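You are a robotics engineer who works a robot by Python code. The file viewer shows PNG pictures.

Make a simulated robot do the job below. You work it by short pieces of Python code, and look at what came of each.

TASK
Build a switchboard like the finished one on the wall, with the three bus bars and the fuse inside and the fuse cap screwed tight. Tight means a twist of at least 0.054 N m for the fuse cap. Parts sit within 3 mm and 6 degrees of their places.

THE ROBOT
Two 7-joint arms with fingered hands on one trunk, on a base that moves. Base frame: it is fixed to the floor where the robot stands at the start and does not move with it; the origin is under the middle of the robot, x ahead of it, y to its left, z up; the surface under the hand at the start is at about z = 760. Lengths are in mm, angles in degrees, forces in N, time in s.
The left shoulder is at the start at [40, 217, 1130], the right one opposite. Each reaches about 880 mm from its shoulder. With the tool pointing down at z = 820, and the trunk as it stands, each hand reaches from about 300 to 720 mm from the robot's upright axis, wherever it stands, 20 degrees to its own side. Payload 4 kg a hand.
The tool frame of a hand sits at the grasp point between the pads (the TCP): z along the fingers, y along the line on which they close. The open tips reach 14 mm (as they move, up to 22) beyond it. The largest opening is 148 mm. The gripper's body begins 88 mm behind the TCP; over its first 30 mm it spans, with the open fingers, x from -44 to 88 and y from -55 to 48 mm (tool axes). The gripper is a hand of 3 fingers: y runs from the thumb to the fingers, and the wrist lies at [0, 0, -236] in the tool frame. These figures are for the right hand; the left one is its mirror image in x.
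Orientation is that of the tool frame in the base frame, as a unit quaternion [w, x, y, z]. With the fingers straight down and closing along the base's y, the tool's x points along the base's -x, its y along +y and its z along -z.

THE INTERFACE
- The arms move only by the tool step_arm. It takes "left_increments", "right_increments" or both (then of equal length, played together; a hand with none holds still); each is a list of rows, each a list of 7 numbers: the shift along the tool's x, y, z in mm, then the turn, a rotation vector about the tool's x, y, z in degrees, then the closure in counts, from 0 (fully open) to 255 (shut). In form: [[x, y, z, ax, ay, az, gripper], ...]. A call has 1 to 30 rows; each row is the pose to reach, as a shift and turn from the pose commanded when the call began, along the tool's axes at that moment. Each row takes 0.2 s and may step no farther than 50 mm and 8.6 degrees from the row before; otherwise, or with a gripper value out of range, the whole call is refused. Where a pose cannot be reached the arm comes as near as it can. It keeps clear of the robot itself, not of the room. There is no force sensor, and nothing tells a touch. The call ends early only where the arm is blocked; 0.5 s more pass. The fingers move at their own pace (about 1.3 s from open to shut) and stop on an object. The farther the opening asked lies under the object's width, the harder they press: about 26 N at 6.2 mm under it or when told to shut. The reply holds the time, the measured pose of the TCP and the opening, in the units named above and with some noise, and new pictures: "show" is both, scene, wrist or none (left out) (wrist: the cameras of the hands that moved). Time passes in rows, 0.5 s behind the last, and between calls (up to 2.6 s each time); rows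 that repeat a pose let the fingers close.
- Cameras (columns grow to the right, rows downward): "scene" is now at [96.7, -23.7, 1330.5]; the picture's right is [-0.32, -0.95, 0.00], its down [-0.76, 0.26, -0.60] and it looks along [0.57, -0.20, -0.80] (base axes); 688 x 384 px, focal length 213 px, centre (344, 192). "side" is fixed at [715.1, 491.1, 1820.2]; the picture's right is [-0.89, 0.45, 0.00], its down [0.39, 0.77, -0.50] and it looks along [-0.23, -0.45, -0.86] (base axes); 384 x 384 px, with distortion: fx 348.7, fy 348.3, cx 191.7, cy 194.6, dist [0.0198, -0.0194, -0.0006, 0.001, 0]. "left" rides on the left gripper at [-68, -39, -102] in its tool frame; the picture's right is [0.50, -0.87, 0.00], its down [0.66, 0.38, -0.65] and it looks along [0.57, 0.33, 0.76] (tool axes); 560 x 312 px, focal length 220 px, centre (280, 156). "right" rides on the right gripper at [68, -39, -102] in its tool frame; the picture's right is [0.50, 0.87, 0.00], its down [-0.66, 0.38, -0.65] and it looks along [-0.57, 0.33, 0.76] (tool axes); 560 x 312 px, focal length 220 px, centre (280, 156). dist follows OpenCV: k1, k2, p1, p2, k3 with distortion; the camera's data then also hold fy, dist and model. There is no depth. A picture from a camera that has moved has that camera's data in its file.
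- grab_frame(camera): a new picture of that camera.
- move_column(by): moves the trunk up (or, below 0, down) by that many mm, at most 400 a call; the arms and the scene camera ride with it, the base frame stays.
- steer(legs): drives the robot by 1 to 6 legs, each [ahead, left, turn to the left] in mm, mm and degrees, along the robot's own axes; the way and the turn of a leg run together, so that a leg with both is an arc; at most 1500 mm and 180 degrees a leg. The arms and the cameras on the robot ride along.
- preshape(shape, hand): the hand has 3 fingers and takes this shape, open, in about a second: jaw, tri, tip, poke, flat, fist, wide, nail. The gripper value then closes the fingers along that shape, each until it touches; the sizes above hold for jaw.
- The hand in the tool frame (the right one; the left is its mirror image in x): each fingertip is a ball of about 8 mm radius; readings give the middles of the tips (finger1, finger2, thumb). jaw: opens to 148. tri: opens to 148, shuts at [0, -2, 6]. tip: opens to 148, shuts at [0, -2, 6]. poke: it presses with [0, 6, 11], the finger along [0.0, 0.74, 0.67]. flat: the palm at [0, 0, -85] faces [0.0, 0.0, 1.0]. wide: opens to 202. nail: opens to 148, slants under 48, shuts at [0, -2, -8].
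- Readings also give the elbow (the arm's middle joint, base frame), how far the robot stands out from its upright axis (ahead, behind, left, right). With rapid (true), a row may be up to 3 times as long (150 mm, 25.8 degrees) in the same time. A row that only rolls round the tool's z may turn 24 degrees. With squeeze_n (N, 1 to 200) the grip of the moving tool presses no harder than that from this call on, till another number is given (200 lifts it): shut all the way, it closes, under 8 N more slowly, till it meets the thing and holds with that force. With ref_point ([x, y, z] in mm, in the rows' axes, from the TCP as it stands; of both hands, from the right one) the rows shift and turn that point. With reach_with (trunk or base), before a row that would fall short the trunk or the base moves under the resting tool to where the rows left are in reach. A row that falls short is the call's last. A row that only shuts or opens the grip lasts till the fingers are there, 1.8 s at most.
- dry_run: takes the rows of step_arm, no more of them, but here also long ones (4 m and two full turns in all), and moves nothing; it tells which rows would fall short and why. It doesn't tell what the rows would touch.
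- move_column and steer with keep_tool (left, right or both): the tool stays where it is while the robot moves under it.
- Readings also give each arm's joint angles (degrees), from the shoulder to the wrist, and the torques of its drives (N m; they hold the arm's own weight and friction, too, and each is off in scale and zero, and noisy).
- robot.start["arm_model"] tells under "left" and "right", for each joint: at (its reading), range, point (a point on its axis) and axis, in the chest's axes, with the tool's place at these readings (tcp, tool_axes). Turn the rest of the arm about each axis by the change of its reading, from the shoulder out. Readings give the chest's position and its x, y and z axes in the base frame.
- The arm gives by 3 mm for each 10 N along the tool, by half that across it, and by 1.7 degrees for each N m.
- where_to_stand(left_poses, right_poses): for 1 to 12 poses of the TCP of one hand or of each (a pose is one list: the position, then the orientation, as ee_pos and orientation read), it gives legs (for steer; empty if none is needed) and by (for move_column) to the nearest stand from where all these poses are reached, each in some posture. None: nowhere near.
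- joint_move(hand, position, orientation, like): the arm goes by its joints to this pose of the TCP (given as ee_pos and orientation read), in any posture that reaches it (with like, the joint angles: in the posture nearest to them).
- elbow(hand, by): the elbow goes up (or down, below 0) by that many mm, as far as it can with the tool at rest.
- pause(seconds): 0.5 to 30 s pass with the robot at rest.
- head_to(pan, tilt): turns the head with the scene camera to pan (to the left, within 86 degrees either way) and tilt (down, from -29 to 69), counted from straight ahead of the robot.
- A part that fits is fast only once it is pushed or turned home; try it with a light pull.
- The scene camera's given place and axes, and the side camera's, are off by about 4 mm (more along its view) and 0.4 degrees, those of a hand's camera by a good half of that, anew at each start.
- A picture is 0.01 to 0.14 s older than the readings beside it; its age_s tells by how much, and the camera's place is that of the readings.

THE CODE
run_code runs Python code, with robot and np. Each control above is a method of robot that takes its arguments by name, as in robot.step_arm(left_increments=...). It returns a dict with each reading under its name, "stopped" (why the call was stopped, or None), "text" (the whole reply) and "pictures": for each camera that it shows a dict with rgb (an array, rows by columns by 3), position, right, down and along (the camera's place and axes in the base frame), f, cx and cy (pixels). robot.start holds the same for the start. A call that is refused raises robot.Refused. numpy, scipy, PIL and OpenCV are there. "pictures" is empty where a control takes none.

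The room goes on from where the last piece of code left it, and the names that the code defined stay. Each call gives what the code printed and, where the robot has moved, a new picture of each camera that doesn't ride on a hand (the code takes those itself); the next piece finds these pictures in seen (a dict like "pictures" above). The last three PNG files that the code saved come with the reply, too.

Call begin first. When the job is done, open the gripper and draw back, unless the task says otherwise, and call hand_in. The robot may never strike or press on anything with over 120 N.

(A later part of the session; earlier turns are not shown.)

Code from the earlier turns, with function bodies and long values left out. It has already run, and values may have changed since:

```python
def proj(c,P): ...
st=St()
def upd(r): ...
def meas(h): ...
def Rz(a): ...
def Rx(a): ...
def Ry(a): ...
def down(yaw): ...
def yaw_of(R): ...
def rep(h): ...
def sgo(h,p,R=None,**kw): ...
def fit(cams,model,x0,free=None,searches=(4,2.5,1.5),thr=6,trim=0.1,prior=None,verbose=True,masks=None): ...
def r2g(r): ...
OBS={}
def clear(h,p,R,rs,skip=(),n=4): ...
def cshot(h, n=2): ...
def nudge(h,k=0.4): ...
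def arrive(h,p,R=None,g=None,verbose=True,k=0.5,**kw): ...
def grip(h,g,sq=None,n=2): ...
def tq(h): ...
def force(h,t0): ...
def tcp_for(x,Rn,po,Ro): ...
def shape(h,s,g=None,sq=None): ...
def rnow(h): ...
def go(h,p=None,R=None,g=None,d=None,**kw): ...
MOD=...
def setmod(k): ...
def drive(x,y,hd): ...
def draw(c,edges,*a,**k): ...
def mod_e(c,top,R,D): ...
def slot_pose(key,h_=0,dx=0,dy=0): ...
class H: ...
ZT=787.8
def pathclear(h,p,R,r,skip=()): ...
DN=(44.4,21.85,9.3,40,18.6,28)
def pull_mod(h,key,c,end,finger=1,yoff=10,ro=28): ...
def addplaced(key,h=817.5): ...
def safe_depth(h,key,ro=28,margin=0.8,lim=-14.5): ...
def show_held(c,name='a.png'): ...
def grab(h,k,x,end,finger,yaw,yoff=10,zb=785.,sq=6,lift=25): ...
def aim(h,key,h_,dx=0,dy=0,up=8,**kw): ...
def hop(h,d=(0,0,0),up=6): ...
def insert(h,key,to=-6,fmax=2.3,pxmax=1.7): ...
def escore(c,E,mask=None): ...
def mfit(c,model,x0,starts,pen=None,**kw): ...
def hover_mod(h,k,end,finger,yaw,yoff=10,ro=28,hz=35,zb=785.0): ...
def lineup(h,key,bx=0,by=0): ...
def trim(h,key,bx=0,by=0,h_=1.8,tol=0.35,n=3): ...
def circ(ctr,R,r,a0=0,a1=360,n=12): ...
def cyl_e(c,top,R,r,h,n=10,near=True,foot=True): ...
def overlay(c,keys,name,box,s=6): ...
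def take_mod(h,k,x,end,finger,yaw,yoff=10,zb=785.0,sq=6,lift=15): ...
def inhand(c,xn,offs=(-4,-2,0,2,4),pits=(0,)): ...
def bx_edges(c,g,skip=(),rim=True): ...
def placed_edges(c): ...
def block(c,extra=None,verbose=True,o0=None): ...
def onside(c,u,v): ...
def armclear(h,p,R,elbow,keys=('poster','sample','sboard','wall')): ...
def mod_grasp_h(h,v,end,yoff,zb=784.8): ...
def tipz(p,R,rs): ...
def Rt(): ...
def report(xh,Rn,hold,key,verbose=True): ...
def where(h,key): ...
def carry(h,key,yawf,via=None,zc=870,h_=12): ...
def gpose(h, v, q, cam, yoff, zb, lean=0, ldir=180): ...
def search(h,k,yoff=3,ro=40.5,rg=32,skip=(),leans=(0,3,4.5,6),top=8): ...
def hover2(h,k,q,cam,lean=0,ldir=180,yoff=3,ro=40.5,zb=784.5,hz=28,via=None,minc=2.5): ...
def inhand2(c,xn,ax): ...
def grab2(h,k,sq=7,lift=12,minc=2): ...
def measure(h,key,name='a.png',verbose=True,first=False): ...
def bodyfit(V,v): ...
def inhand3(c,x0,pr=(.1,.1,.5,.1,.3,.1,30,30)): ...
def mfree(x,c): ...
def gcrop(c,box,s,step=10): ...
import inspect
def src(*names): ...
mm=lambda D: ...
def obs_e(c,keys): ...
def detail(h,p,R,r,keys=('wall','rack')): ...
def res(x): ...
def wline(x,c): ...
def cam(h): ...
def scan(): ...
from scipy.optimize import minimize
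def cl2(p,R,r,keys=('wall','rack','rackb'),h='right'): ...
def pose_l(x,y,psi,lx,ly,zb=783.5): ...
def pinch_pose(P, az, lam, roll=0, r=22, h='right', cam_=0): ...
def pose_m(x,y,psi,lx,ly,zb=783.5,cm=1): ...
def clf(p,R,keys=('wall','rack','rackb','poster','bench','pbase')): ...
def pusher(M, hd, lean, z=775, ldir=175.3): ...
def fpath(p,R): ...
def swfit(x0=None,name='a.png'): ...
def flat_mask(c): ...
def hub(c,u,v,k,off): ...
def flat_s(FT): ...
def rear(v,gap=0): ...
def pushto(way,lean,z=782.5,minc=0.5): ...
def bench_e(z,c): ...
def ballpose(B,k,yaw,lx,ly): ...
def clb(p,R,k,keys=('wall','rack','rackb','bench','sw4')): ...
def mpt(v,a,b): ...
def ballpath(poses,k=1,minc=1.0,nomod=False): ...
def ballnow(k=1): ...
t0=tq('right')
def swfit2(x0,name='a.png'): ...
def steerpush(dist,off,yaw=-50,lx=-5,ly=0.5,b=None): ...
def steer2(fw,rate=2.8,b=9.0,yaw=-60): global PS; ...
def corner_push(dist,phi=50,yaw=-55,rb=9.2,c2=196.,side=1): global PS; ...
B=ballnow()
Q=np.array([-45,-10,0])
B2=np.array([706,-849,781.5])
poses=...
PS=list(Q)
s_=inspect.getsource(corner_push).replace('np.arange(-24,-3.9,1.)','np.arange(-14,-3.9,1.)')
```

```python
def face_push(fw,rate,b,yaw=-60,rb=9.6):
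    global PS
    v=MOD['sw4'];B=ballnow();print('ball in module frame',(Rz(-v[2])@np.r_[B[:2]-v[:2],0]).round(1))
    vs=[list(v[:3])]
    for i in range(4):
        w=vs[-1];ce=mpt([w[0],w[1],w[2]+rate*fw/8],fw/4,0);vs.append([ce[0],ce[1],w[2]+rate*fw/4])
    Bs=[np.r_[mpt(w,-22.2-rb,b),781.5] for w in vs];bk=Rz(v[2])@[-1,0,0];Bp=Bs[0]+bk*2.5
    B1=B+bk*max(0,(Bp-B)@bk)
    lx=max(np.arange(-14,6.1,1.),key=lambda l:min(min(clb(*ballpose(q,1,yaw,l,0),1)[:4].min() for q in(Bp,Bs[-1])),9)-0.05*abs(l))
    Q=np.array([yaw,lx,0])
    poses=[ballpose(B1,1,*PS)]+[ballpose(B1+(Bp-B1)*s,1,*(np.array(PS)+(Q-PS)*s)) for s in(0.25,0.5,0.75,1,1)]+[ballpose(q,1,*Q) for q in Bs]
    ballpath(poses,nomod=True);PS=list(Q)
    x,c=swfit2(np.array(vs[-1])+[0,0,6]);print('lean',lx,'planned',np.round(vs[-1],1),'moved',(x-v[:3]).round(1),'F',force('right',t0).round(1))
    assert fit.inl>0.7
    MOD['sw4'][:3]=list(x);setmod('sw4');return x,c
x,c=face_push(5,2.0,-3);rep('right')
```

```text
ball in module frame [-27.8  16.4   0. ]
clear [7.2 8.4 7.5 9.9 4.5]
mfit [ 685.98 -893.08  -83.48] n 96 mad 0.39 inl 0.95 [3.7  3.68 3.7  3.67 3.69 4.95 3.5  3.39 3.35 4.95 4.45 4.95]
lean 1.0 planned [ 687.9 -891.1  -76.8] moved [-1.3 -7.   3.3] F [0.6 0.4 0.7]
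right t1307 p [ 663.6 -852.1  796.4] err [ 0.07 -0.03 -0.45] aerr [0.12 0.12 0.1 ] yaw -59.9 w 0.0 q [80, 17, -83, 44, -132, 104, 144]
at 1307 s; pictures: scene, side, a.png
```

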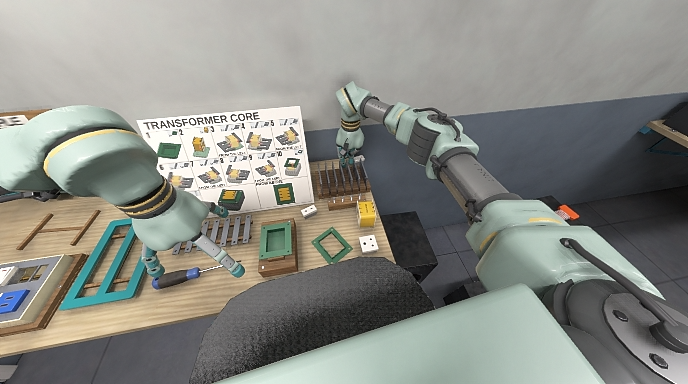

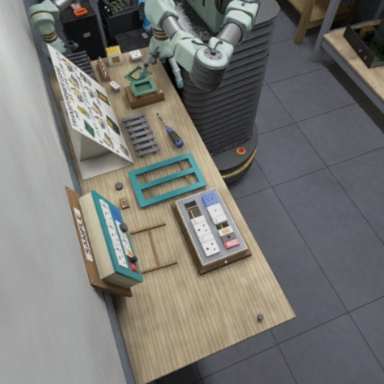

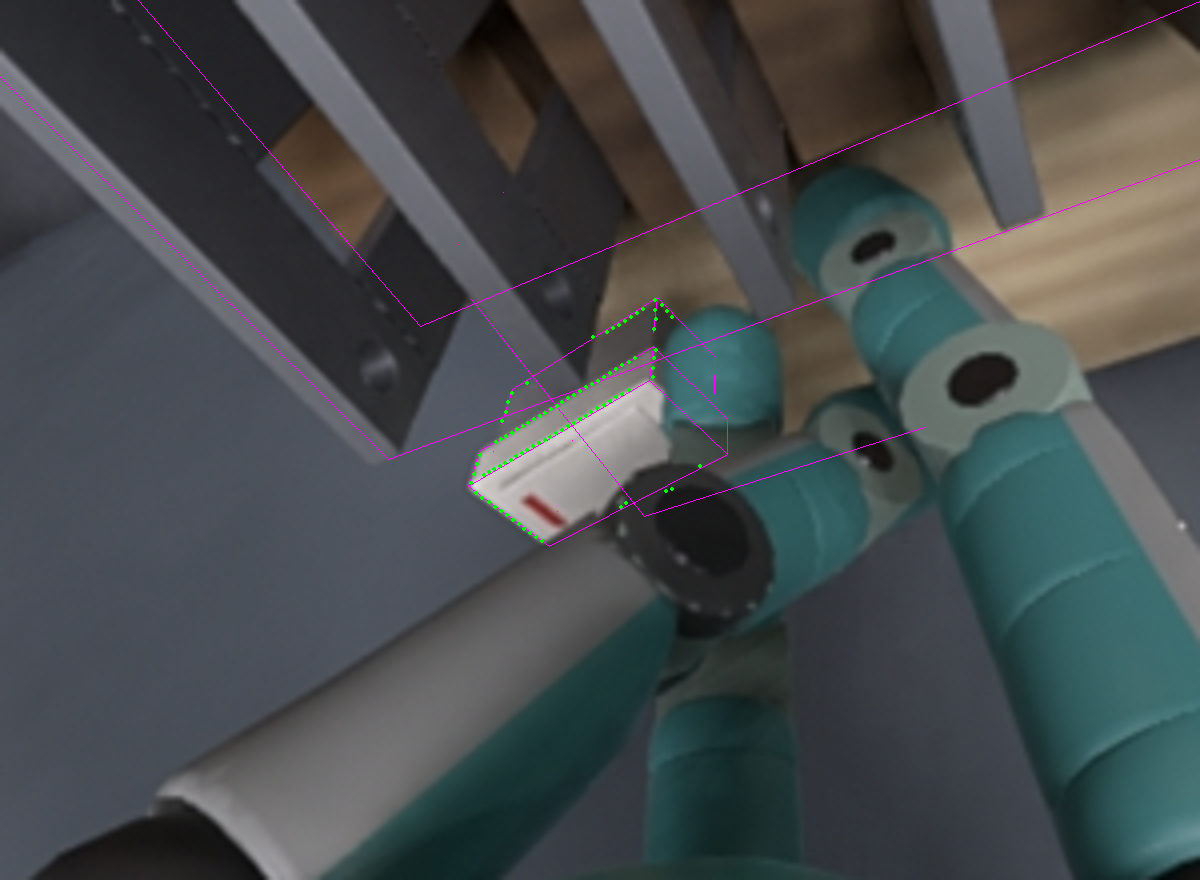

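```python
B=ballnow();Q=np.array([-50,-4,0]);B2=B+[8,8,0]
poses=[ballpose(B+[0,4,0],1,*PS),ballpose(B2,1,*PS),ballpose(B2+[3,0,20],1,*(np.array(PS)+Q)/2)]+[ballpose(B2+[6,0,dz],1,*Q) for dz in(40,60,80)]
ballpath(poses,nomod=True);PS=list(Q)
x,c=swfit2(MOD['sw4'][:3]);rep('right')
for x_ in(686,682):
  for az in(190,194,198,202):
    def f(z):
        a=cl2(*pinch_pose([x_,-893.5,783],az,z[0],z[1],r=35,cam_=-1),40,('wall','rack','rackb','bench'));b=cl2(*pinch_pose([x_,-893.5,783],az,z[0],z[1],r=35,cam_=-1),32,('wall','rack','rackb','bench'))
        return -min(a.min(),b.min())+0.1*abs(z[1])+max(0,abs(z[1])-3)
    z=minimize(f,[-12,0],method='Nelder-Mead',options=dict(xatol=.2,fatol=.05,initial_simplex=np.array([-12,0])+np.vstack([np.zeros(2),np.eye(2)*4]))).x
    p,R=pinch_pose([x_,-893.5,783],az,*z,r=35,cam_=-1);print(x_,az,z.round(1),cl2(p,R,40,('wall','rack','rackb','bench')).round(1),cl2(p,R,32,('wall','rack','rackb','bench')).round(1),tipz(p,R,[35]*3),round(yaw_of(R)))
```

```text
clear [ 4.1  8.1  7.1 13.2  7.2]
mfit [ 686.74 -892.49  -83.01] n 133 mad 0.13 inl 0.96 [6.39 6.39 6.39 6.39 6.39 6.39 6.39 6.39 6.39 5.99 4.54 4.51]
right t1308 p [ 673.8 -847.9  875.9] err [-1.15 -1.18  0.44] aerr [-0.14 -0.11 -0.21] yaw -50.1 w 0.0 q [87, 20, -84, 54, -132, 107, 139]
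686 190 [-9.5  3. ] [15.4 10.7 -3.   5.2] [17.3  8.6 -5.   6.5] [774.3, 781.4, 784.6] 40
686 194 [-1.  0.] [-1.7 14.3  0.6 14. ] [-1.7 11.7 -2.  13.9] [782.1, 783.0, 783.0] 44
686 198 [-1.9 -0. ] [ 1.3 18.   4.3 14. ] [ 1.3 14.9  1.2 13.5] [781.3, 783.0, 783.0] 48
686 202 [-8.2  2.9] [ 4.5 13.7  8.1 10.2] [ 6.9 13.5  4.5  9.3] [775.5, 781.5, 784.5] 52
682 190 [-9.5  3. ] [19.4 11.1 -2.6  5.2] [21.3  9.  -4.7  6.5] [774.3, 781.4, 784.6] 40
682 194 [-0.2  0. ] [-0.8 14.6  0.9 14.7] [-0.8 12.  -1.6 14.5] [782.8, 783.0, 783.0] 44
682 198 [-1.3  0. ] [ 3.  18.4  4.7 14.7] [ 3.  15.3  1.6 14. ] [781.8, 783.0, 783.0] 48
682 202 [-4.9  0.2] [ 4.7 13.6  8.2 13. ] [ 7.2 13.3  4.7 12. ] [778.5, 782.9, 783.1] 52
at 1308 s; pictures: scene, side, a.png
```

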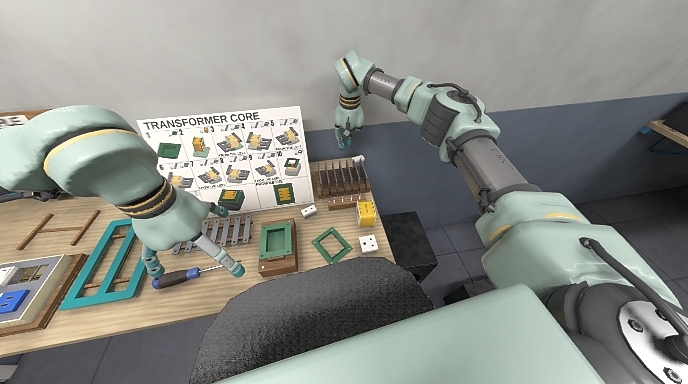

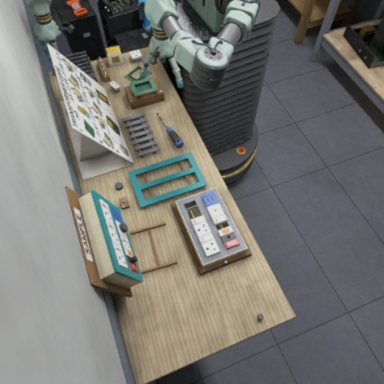

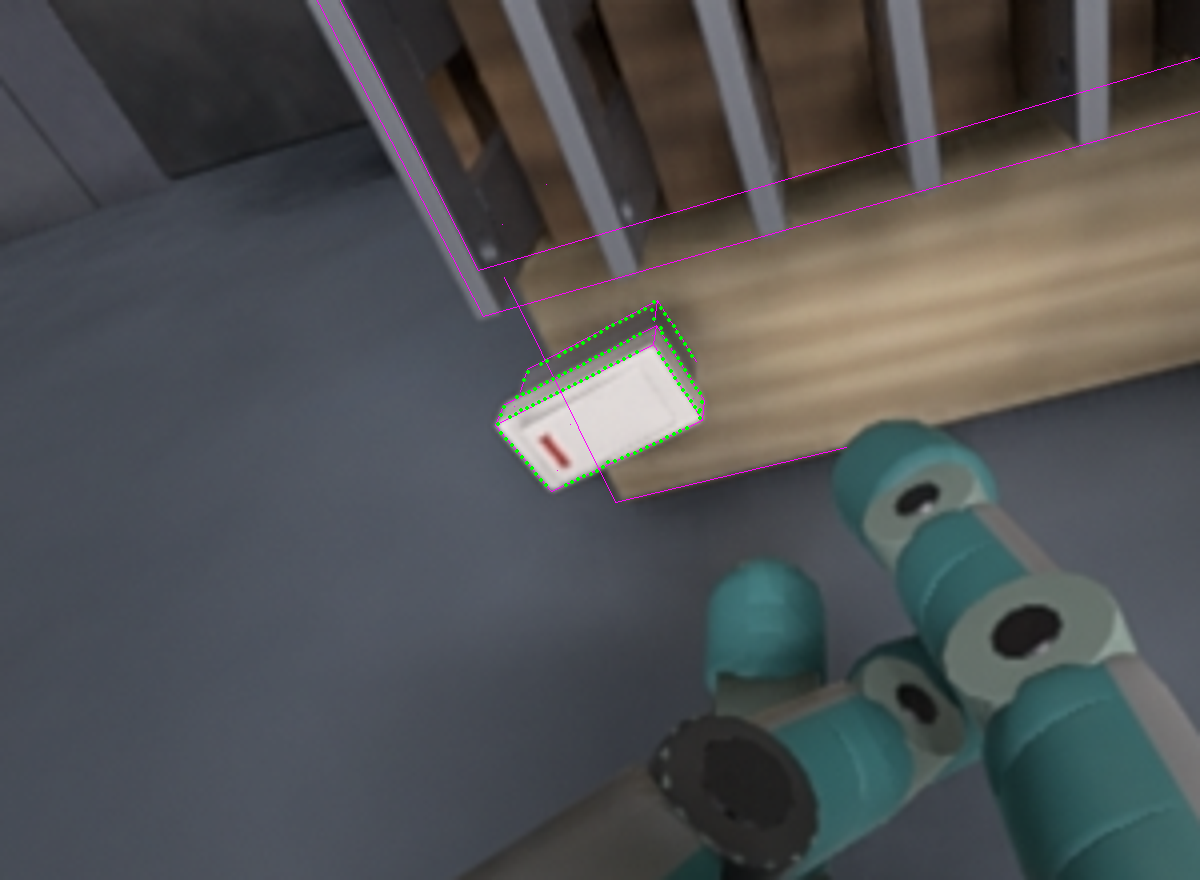

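```python
MOD['sw4'][:3]=[686.3,-893.0,-83.0];setmod('sw4')
p,R=st.cmd['right'];w=np.array([590,-880,930]);print(fpath(w,down(-20)));sgo('right',w,down(-20),verbose=False)
shape('right','tip');grip('right',r2g(40.5),8)
def pp(v,az=200.5,lam=-7,roll=2): return pinch_pose([v[0],v[1],783],az,lam,roll,r=35.5,cam_=-1)
p,R=pp(MOD['sw4']);KS=('wall','rack','rackb','bench','sw4')
for dz in(0,10,20,30,45,60): print(dz,cl2(p+[0,0,dz],R,40.5,KS).round(1))
print(cl2(p,R,30,KS))
w1=p+[-40,-10,110];print(pathclear('right',w1,R,41));sgo('right',w1,R,verbose=False)
w2=p+[0,0,32];print(pathclear('right',w2,R,41));arrive('right',w2,R,step=10)
x,c=swfit2(MOD['sw4'][:3]);print(fit([c],bench_e,[0,0],searches=(4,2),thr=4))
```

```text
[ 13.6  36.6  72.7  92.3  96.1 152.1]
right grip 143.00675675675674 w 65.0 tips [[34.6, 19.8, 6.2], [-34.2, 20.3, 5.9], [0.3, -40.6, 6.3]]
0 [ 4.2 16.5  6.5 10.2  2.9]
10 [ 4.2 18.   6.5 19.3  3.5]
20 [ 4.2 19.5  9.8 28.8  8.3]
30 [ 4.2 20.2 16.9 38.6 16.2]
45 [ 4.2 20.2 30.1 53.3 29.9]
60 [ 4.2 21.7 44.2 68.2 44.3]
[ 7.54 15.79  1.98  9.59 -5.95]
(43.1, 'wall')
(4.1, 'wall')
right t1318 p [ 668.9 -899.4  818.3] err [-0.17 -0.1  -0.49] aerr [ 0.09 -0.04 -0.21] yaw 50.2 w 65.0 q [86, 28, -95, 60, -120, 89, 46]
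mfit [ 686.33 -891.63  -82.8 ] n 165 mad 0.13 inl 0.97 [6.03 6.03 4.88 6.03 6.03 4.88 6.03 6.03 4.88 6.03 6.03 3.91]
fit [-0.18 -0.35] n 52 mad 0.13 inl 0.67
[-0.18 -0.35]
at 1319 s; pictures: scene, side, a.png
```

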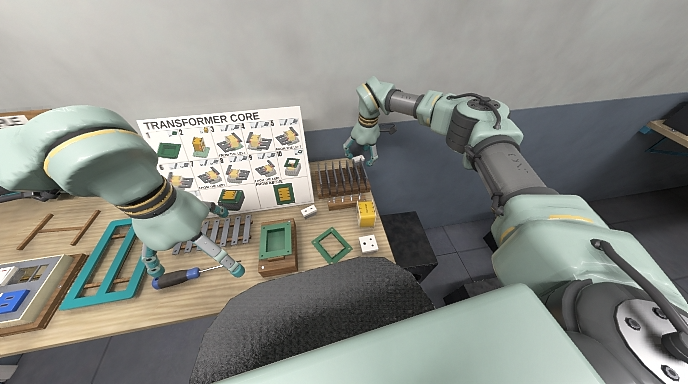

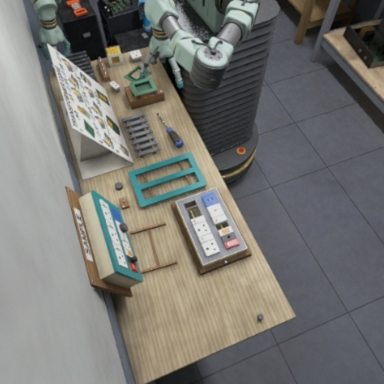

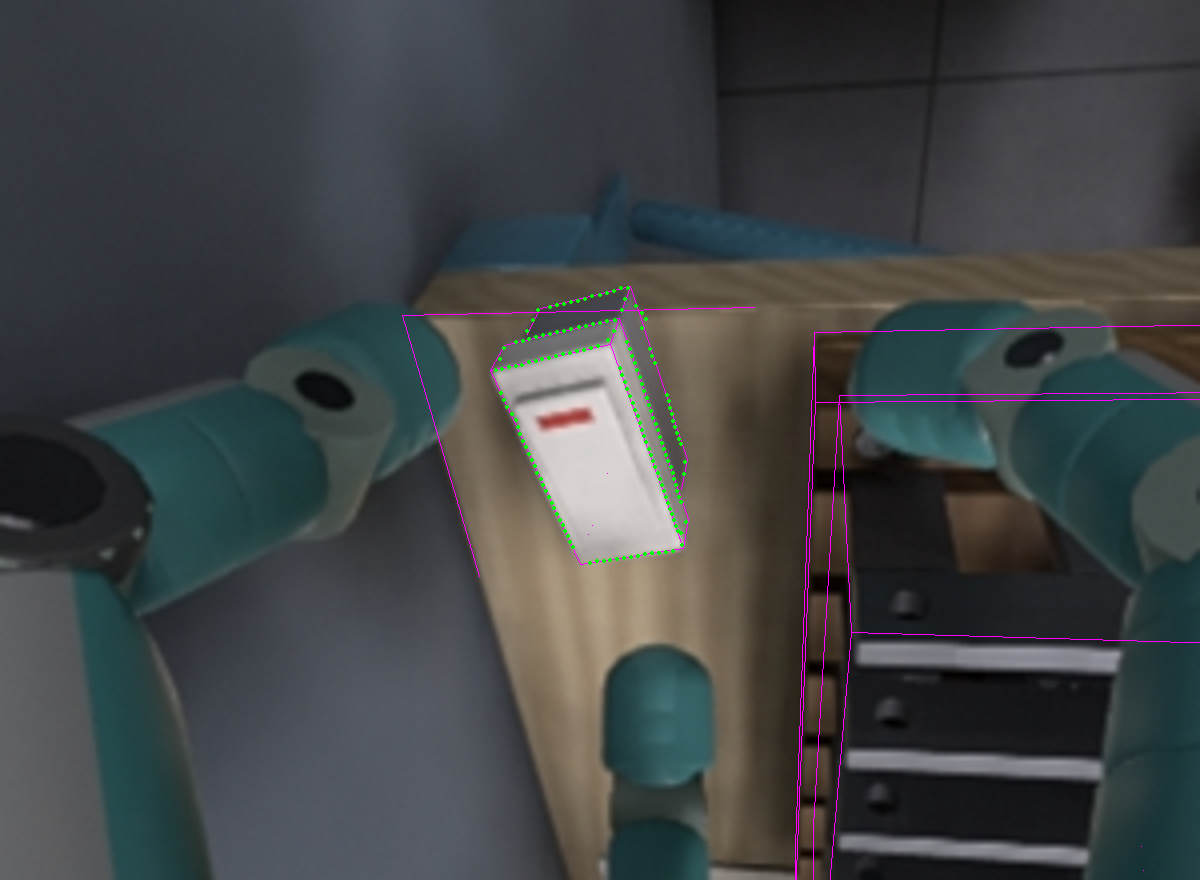

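```python
MOD['sw4'][:3]=[686.3,-892.3,-82.9];setmod('sw4')
p,R=pp(MOD['sw4']);go('right',p+[0,0,26],R,verbose=False);t0=tq('right');T0=np.array(st.last['right_fingertips'])
for dz in(19,13,8,4,0):
    go('right',p+[0,0,dz],step=4,hold=1,verbose=False);F=force('right',t0);print(dz,F.round(1),(meas('right')[0]-st.cmd['right'][0]).round(1),np.round(np.array(st.last['right_fingertips'])-T0,1).tolist())
    if np.abs(F).max()>3.5: break
x,c=swfit2(MOD['sw4'][:3]);C0=c
v=list(x);print([(Rz(-v[2])@(t-[v[0],v[1],0])).round(1) for t in p+np.array(st.last['right_fingertips'])@R.T])
```

```text
19 [ 0.1  0.1 -0. ] [-0.3 -0.8 -0.2] [[0.0, 0.0, 0.0], [0.0, 0.0, 0.0], [0.0, 0.0, 0.0]]
13 [ 0.2 -0.3  0.7] [ 0.4 -0.9 -1.2] [[0.0, 0.0, 0.0], [0.0, 0.0, 0.0], [0.0, 0.0, 0.0]]
8 [ 0.4 -0.1  0.2] [ 1.4 -1.7 -0.6] [[0.0, 0.0, 0.0], [0.0, 0.0, 0.0], [0.0, 0.0, 0.0]]
4 [ 0.2 -0.3  0.2] [ 0.3 -1.2  0.3] [[0.0, 0.0, 0.0], [0.0, 0.0, 0.0], [0.0, 0.0, 0.0]]
0 [0.1 0.1 0.2] [ 0.2  0.6 -0.1] [[0.0, 0.0, 0.0], [0.0, 0.0, 0.0], [0.0, 0.0, 0.0]]
mfit [ 686.43 -891.23  -82.82] n 180 mad 0.24 inl 0.94 [6.15 6.15 4.73 6.15 6.15 4.73 6.15 6.15 4.73 3.66 3.63 3.18]
[array([ 14.6, -55.8, 775.8]), array([-33.1,  -6.6, 782.1]), array([ 34.9,  10.1, 784.2])]
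at 1323 s; pictures: scene, side, a.png
```

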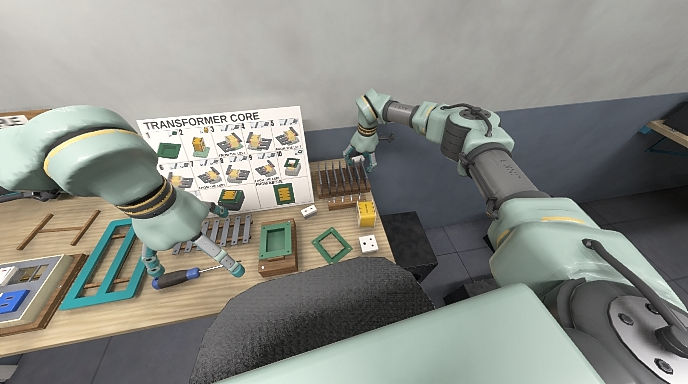

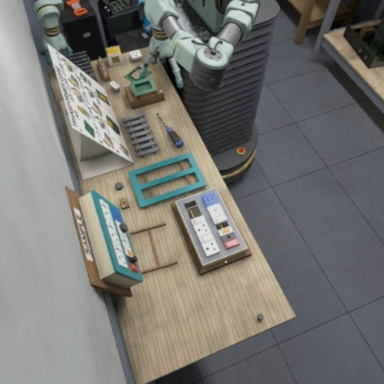

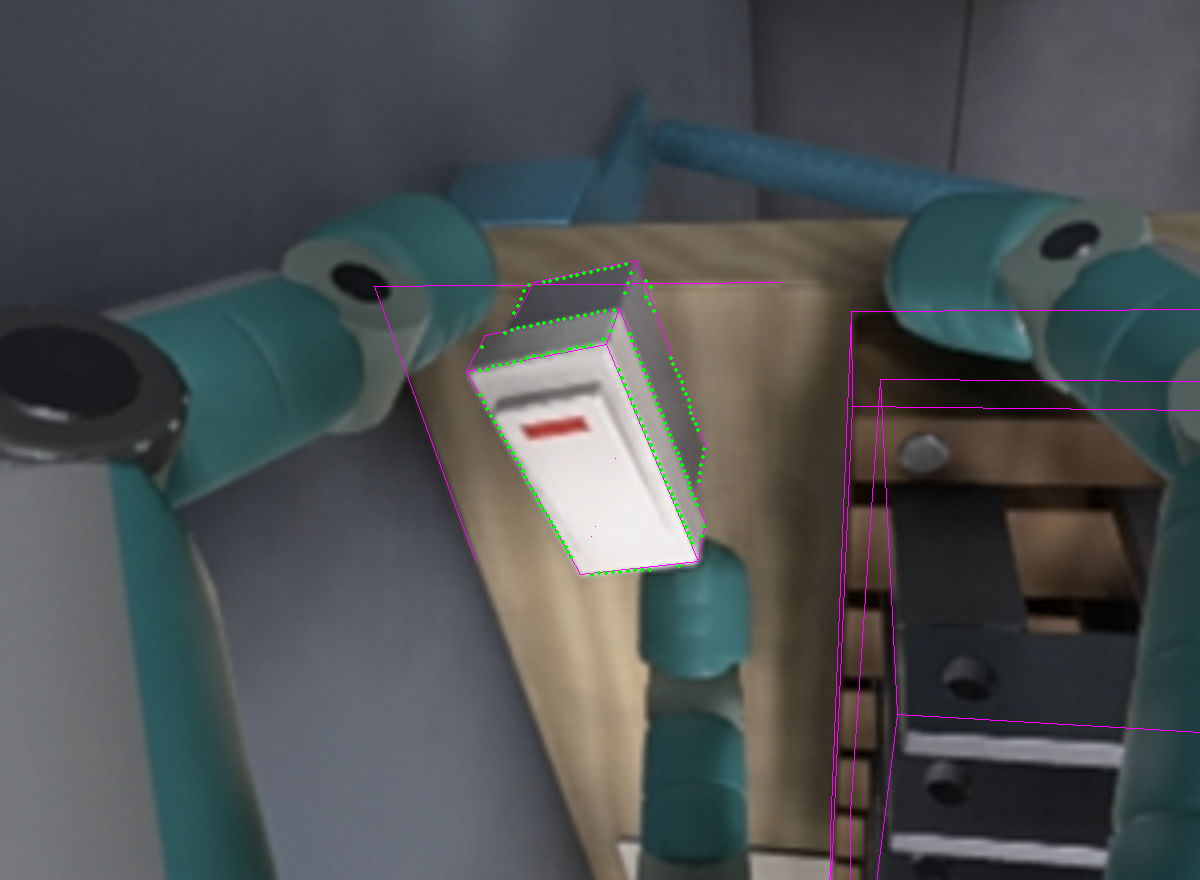

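```python
go('right',d=[0,0.6,0],verbose=False)
grip('right',r2g(30),8,n=4);print(force('right',t0).round(1))
x,c=swfit2(MOD['sw4'][:3]);v=list(x);p,R=st.cmd['right']
print([(Rz(-v[2])@(t-[v[0],v[1],0])).round(1) for t in p+np.array(st.last['right_fingertips'])@R.T], rnow('right'))
```

```text
right grip 179.1891891891892 w 46.6 tips [[18.7, 10.5, 3.1], [-24.9, 18.8, 5.4], [0.3, -32.0, 5.3]]
[ 0.7 -0.1 -0.1]
mfit [ 686.23 -890.42  -74.21] n 92 mad 0.21 inl 0.75 [4.18 4.18 3.32 3.73 3.59 3.61 4.22 4.21 3.54 3.29 3.07 3.28]
[array([  4.8, -39.4, 781.1]), array([-26.9,  -8.2, 781.9]), array([ 29.2,  -0.1, 784.4])] [np.float64(21.446211786700232), np.float64(31.200160255998686), np.float64(32.00140621910231)]
at 1325 s; pictures: scene, side, a.png
```

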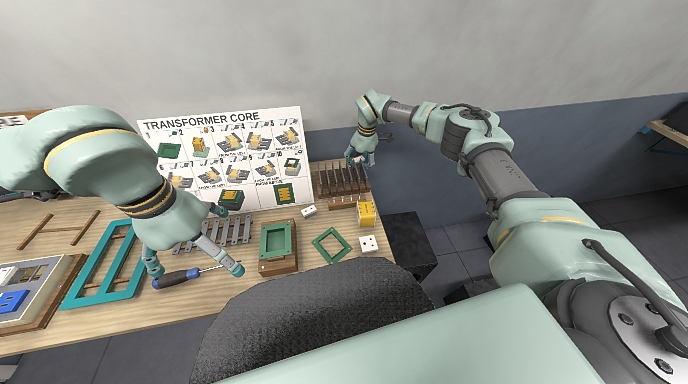

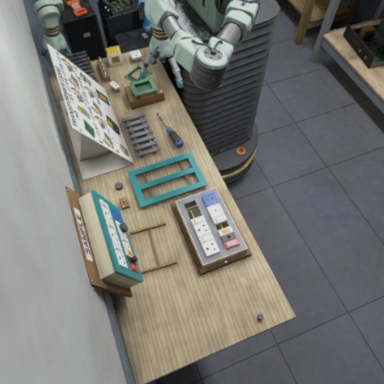

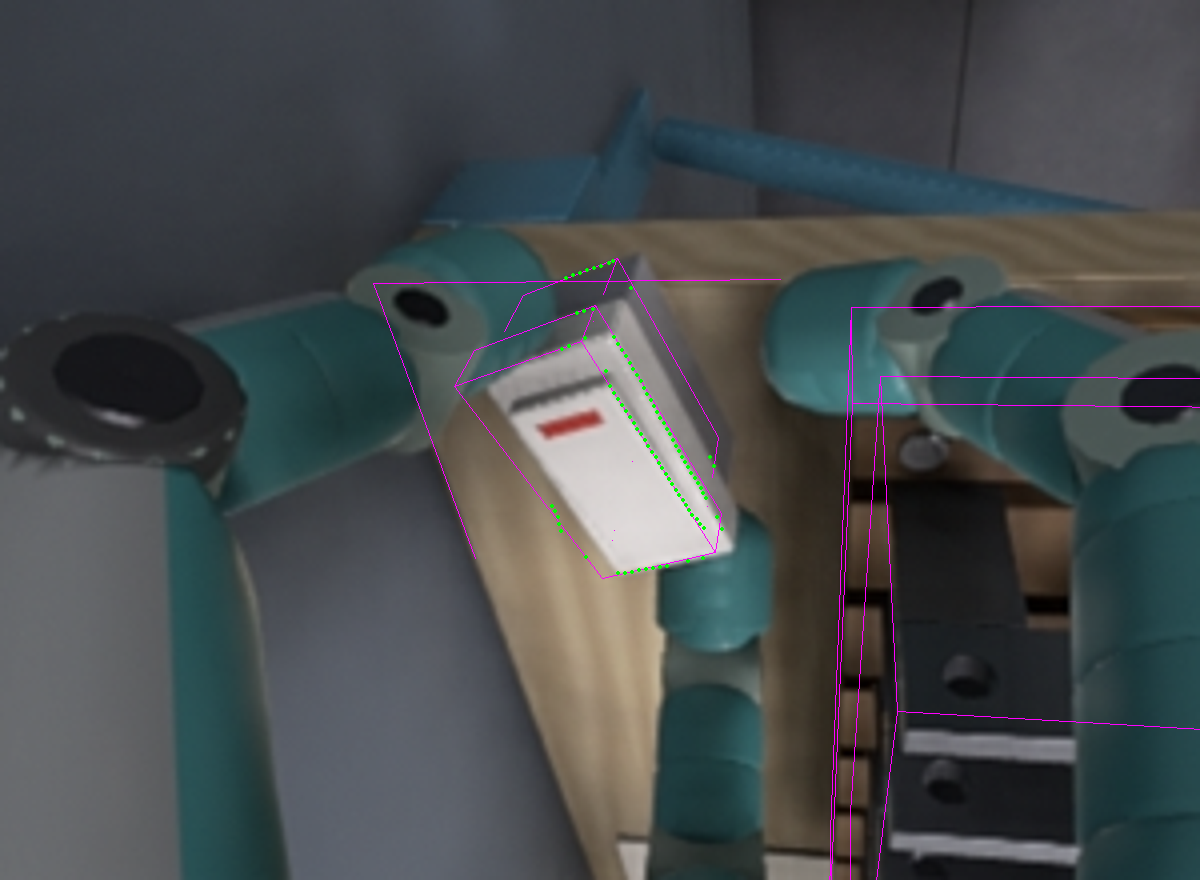

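```python
p0,R=st.cmd['right']
def m6(x,c): return mod_e(c,np.array(x[:3]),Rz(x[3])@Rx(x[4])@Ry(x[5]),DN)
def sw6(x0,name):
    c=cshot('right');x=mfit(c,m6,x0,[np.array([a,0,0,w,0,0]) for a in(0,-2,-4,2) for w in(0,-4,4)],searches=(3.5,2,1.5,1.2),thr=4,prior=[.1,.1,.4,.1,.1,.1])
    u,v=proj(c,x[:3]).astype(int);draw(c,m6(x,c),4,box=(u-130,max(0,v-100),u+130,v+90),pts=fit.pts[0]).save(name);return x,c
x0,c=sw6([684,-891,ZT,-78,0,0],'b.png')
go('right',d=[0,0,4],step=2,hold=2,verbose=False);print(st.last['right_fingertips'],force('right',t0).round(1))
x1,c=sw6(x0+[0,0,4,0,0,0],'a.png')
```

```text
mfit [ 682.41 -891.53  787.72  -75.93    1.02    0.38] n 147 mad 0.06 inl 0.99 [6.23 6.23 6.23 6.25 6.23 6.23 6.25 4.17 6.25 4.95 3.68 4.56]
[[18.7, 10.5, 3.1], [-26.7, 18.6, 5.5], [0.0, -31.5, 5.3]] [ 1.4 -0.  -1.4]
mfit [ 683.26 -891.37  791.66  -77.65    1.23    0.22] n 137 mad 0.05 inl 0.99 [6.19 6.19 6.19 4.23 4.1  6.19 3.64 3.64 3.64 6.19 6.19 6.19]
at 1326 s; pictures: scene, side, b.png, a.png
```

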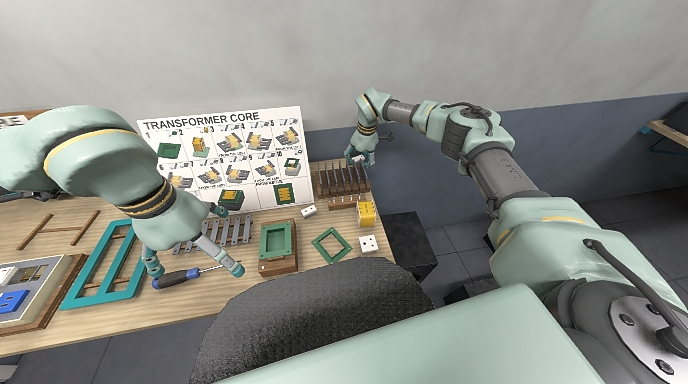

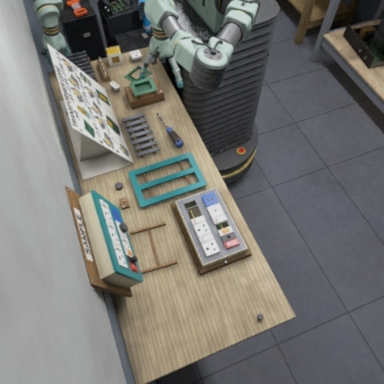

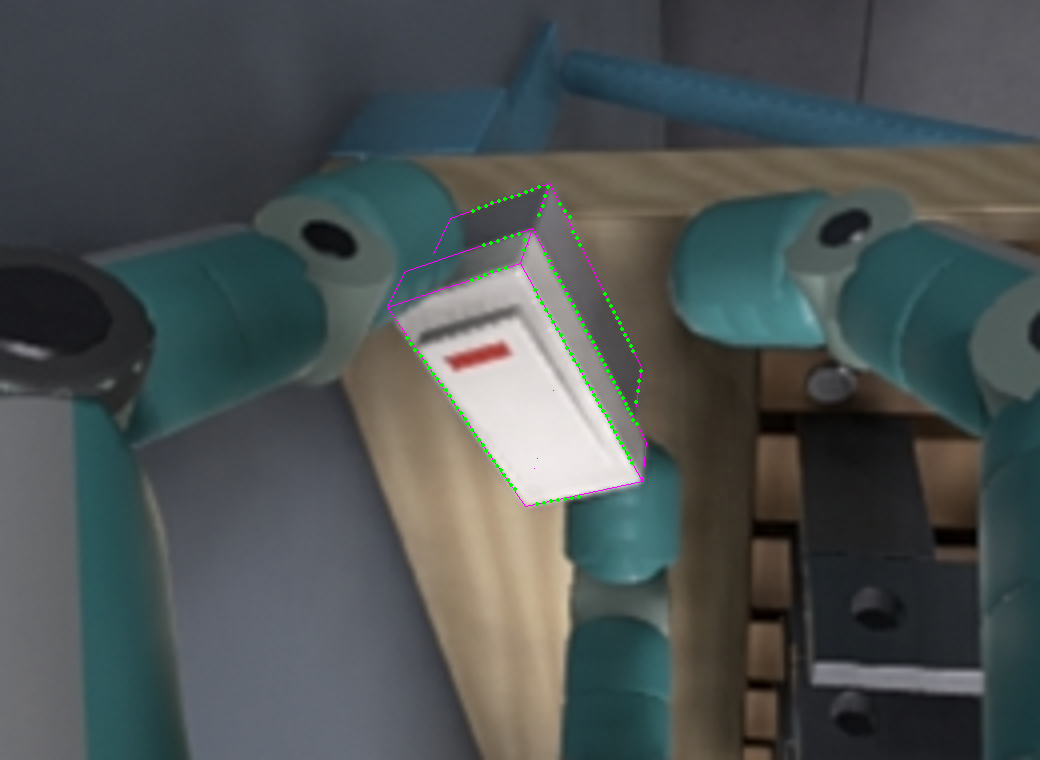

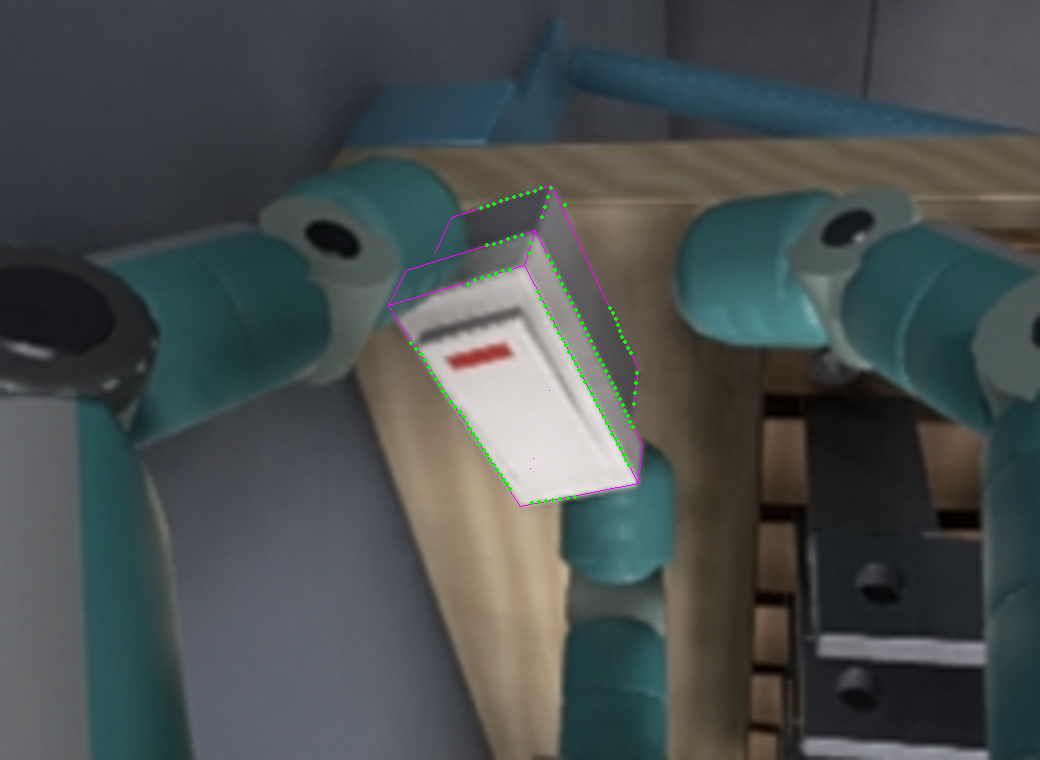

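```python
OBS.pop('sw4',None)
go('right',d=[0,0,26],step=4,hold=1,verbose=False);print(st.last['right_fingertips'],force('right',t0).round(1))
x2,c=sw6(x1+[0,0,26,0,0,0],'b.png');assert fit.inl>0.85
go('right',d=[-5,0,85],step=10,hold=1,verbose=False);print(st.last['right_fingertips'])
x3,c=sw6(x2+[-5,0,85,0,0,0],'a.png');assert fit.inl>0.8
p,R=st.cmd['right'];H.Rn=R.T@Rz(x3[3])@Rx(x3[4])@Ry(x3[5]);H.x=np.r_[R.T@(x3[:3]-p),0,0,0,0,0];H.D=DN;H.k='sw4';H.q=0;H.obl=True;print(H.x)
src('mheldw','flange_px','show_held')
```

```text
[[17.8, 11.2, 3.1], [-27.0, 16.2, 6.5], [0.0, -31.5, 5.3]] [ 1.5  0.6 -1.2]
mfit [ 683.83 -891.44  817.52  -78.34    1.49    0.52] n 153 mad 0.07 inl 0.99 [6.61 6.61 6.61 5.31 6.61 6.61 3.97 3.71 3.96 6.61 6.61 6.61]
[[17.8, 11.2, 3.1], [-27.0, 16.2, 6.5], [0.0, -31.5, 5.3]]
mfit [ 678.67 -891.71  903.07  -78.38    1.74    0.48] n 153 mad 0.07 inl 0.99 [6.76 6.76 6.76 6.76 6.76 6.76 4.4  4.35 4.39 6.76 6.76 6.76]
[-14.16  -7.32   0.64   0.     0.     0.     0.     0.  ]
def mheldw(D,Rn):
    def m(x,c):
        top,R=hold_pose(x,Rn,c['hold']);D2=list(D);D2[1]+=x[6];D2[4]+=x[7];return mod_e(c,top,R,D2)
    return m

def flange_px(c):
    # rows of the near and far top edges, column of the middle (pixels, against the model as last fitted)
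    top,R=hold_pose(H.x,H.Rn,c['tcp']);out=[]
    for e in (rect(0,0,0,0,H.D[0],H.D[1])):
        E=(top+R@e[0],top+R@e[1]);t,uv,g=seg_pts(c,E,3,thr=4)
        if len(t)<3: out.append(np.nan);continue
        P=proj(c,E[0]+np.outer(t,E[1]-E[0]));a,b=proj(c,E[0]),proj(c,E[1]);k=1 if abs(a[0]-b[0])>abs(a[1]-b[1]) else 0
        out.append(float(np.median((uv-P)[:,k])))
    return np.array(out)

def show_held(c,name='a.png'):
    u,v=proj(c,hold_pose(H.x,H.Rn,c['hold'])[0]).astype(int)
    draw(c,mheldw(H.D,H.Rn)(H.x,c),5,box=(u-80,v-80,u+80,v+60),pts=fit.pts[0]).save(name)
at 1331 s; pictures: scene, side, b.png, a.png
```

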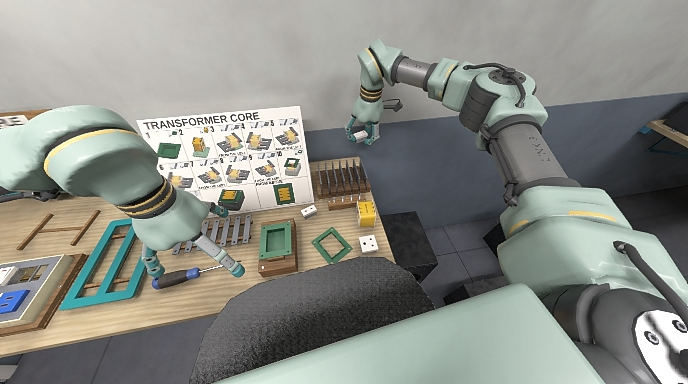

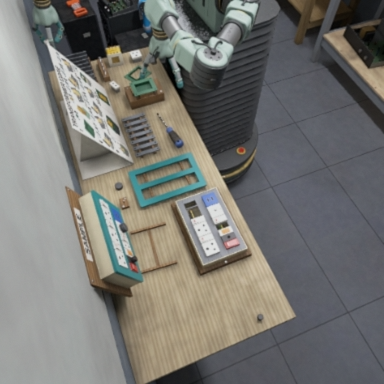

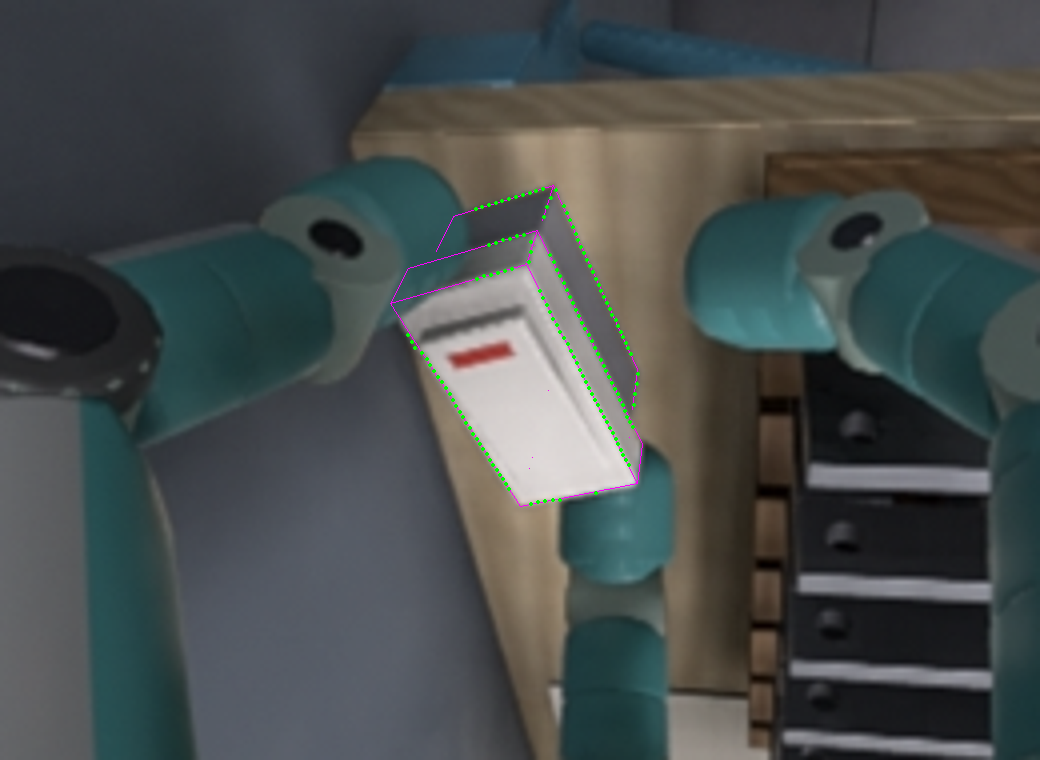

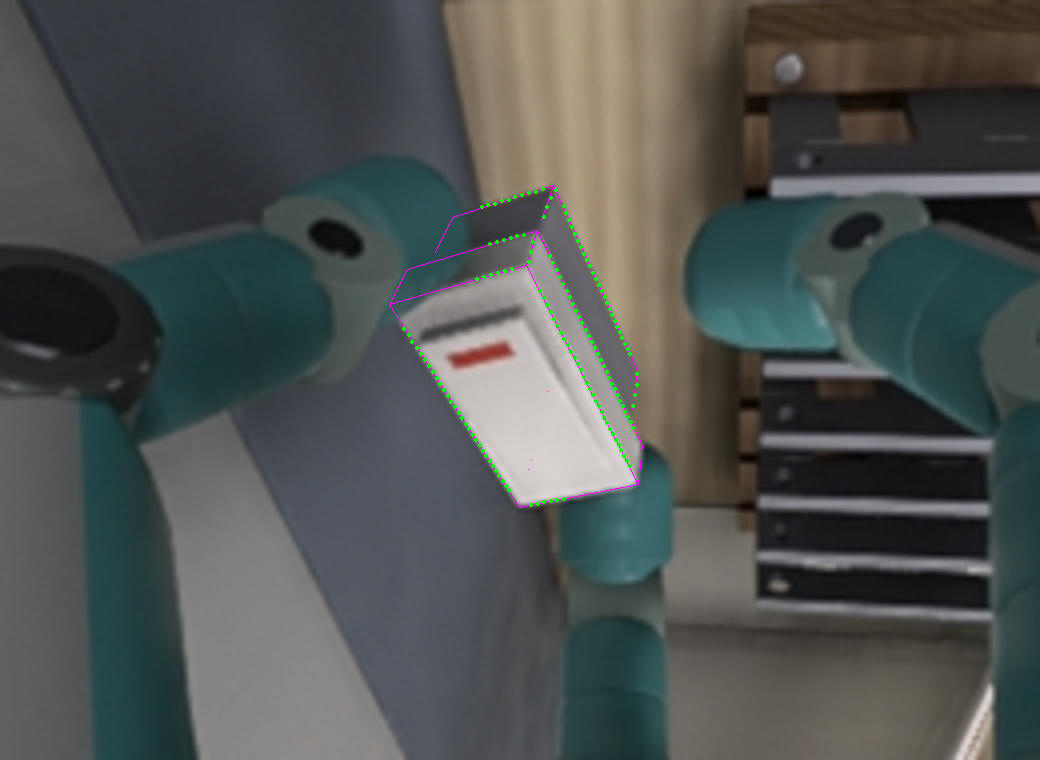

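```python
p,R=st.cmd['right'];w=np.array([430,-860,925]);print(pathclear('right',w,R,32));sgo('right',w,R,step=20)
drive(45,60,0)
upd(robot.head_to(pan=0,tilt=55));c=cshot('right');H.x=inhand3(c,H.x);show_held(c)
```

```text
(26.6, 'wall')
right t1333 p [ 430.7 -861.4  924.8] err [ 0.7 -1.4 -0.2] aerr [ 0.08 -0.3  -0.21] yaw 50.2 w 46.8 q [98, 49, -91, 128, -125, 108, 84]
None [44.2, 64.0, 0.0] [381.4, 258.3, 949.5] [468.4, -131.2, 922.6]
fit [-14.57  -7.49   1.02  -0.53  -0.09   0.18   0.    -0.  ] n 173 mad 0.11 inl 0.97
at 1339 s; pictures: scene, side, a.png
```

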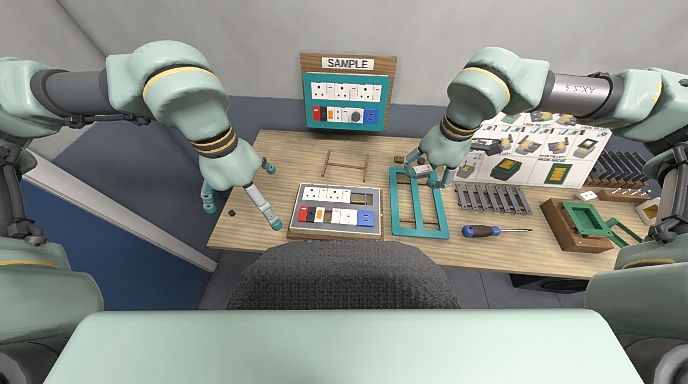

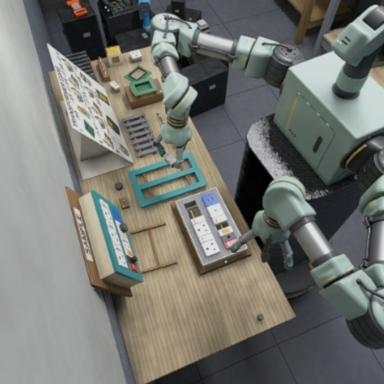

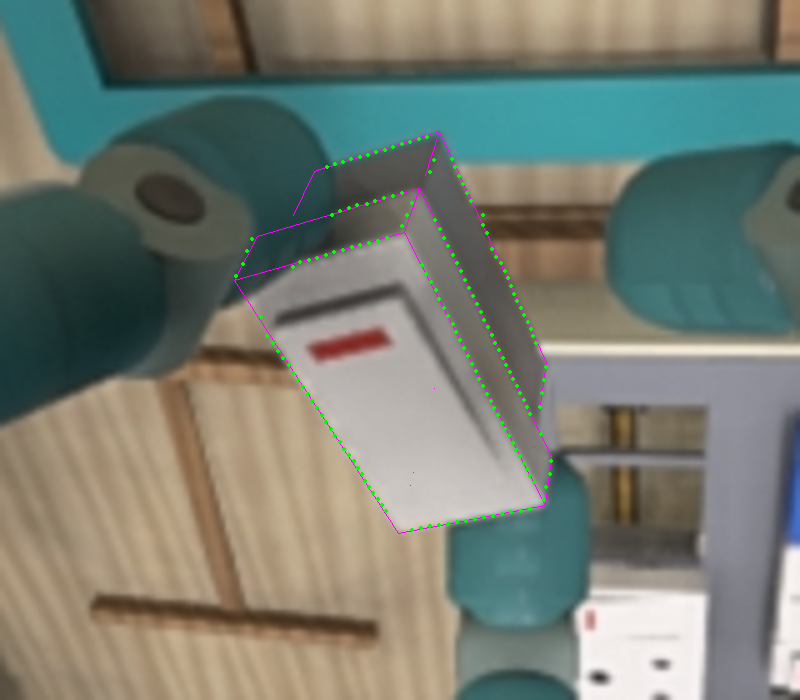

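```python
key=(0,5)
for h_ in(12,0,-6,-12):
    p,R=tcp_for(H.x,H.Rn,slot_pose(key,h_),Rt());print(h_,p,round(yaw_of(R)),clear('right',p,R,rnow('right')),clear('right',p,R,42))
carry('right',key,124,zc=890)
d,e=lineup('right',key)
```

```text
12 [474.58 -24.36 844.4 ] 124 [(22.2, 'p16'), (23.6, 'boxtop'), (40.5, 'p15'), (50.8, 'p03')] [(17.8, 'p16'), (25.8, 'boxtop'), (34.9, 'p15'), (46.8, 'cover')]
0 [474.58 -24.36 832.4 ] 124 [(12.0, 'boxtop'), (13.6, 'p16'), (35.7, 'p15'), (41.0, 'boxframe')] [(6.9, 'p16'), (13.8, 'boxtop'), (29.3, 'p15'), (35.0, 'cover')]
-6 [474.58 -24.36 826.4 ] 124 [(6.4, 'boxtop'), (10.7, 'p16'), (33.9, 'p15'), (35.0, 'boxframe')] [(2.3, 'p16'), (7.8, 'boxtop'), (27.7, 'p15'), (29.2, 'cover')]
-12 [474.58 -24.36 820.4 ] 124 [(1.2, 'boxtop'), (7.8, 'p16'), (29.0, 'boxframe'), (32.2, 'p15')] [(-0.3, 'p16'), (1.8, 'boxtop'), (23.4, 'cover'), (26.8, 'p15')]
right t1344 p [474.3 -26.1 844.5] err [-0.28 -1.74  0.1 ] aerr [-0.22  0.22 -0.15] yaw 123.8 w 46.8 q [91, 33, -99, 118, -121, 91, 25]
lock right [ 0.38  0.72  0.58 -0.03 -0.14  0.07] n 642 mad 0.11 inl 0.97
fit [-14.07  -7.7    0.41  -0.33  -0.28   0.39  -0.01   0.05] n 165 mad 0.12 inl 0.99
foot off [ 0.09 -0.99 11.88] rot [ 0.22 -0.05  0.14]
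lock right [-0.5   0.04 -0.68 -0.06  0.07 -0.13] n 601 mad 0.12 inl 0.96
fit [-14.11  -7.67   0.43  -0.17  -0.27   0.21   0.     0.06] n 163 mad 0.14 inl 0.99
foot off [0.66 0.13 4.11] rot [ 0.22 -0.07 -0.05]
foot [0.66 0.13 4.11] rot [ 0.22 -0.07 -0.05]
foot [0.91 0.15 2.31] rot [ 0.17 -0.13 -0.02]
foot [-0.16  0.15  1.18] rot [ 0.13 -0.   -0.02]
at 1347 s; pictures: scene, side, b.png
```

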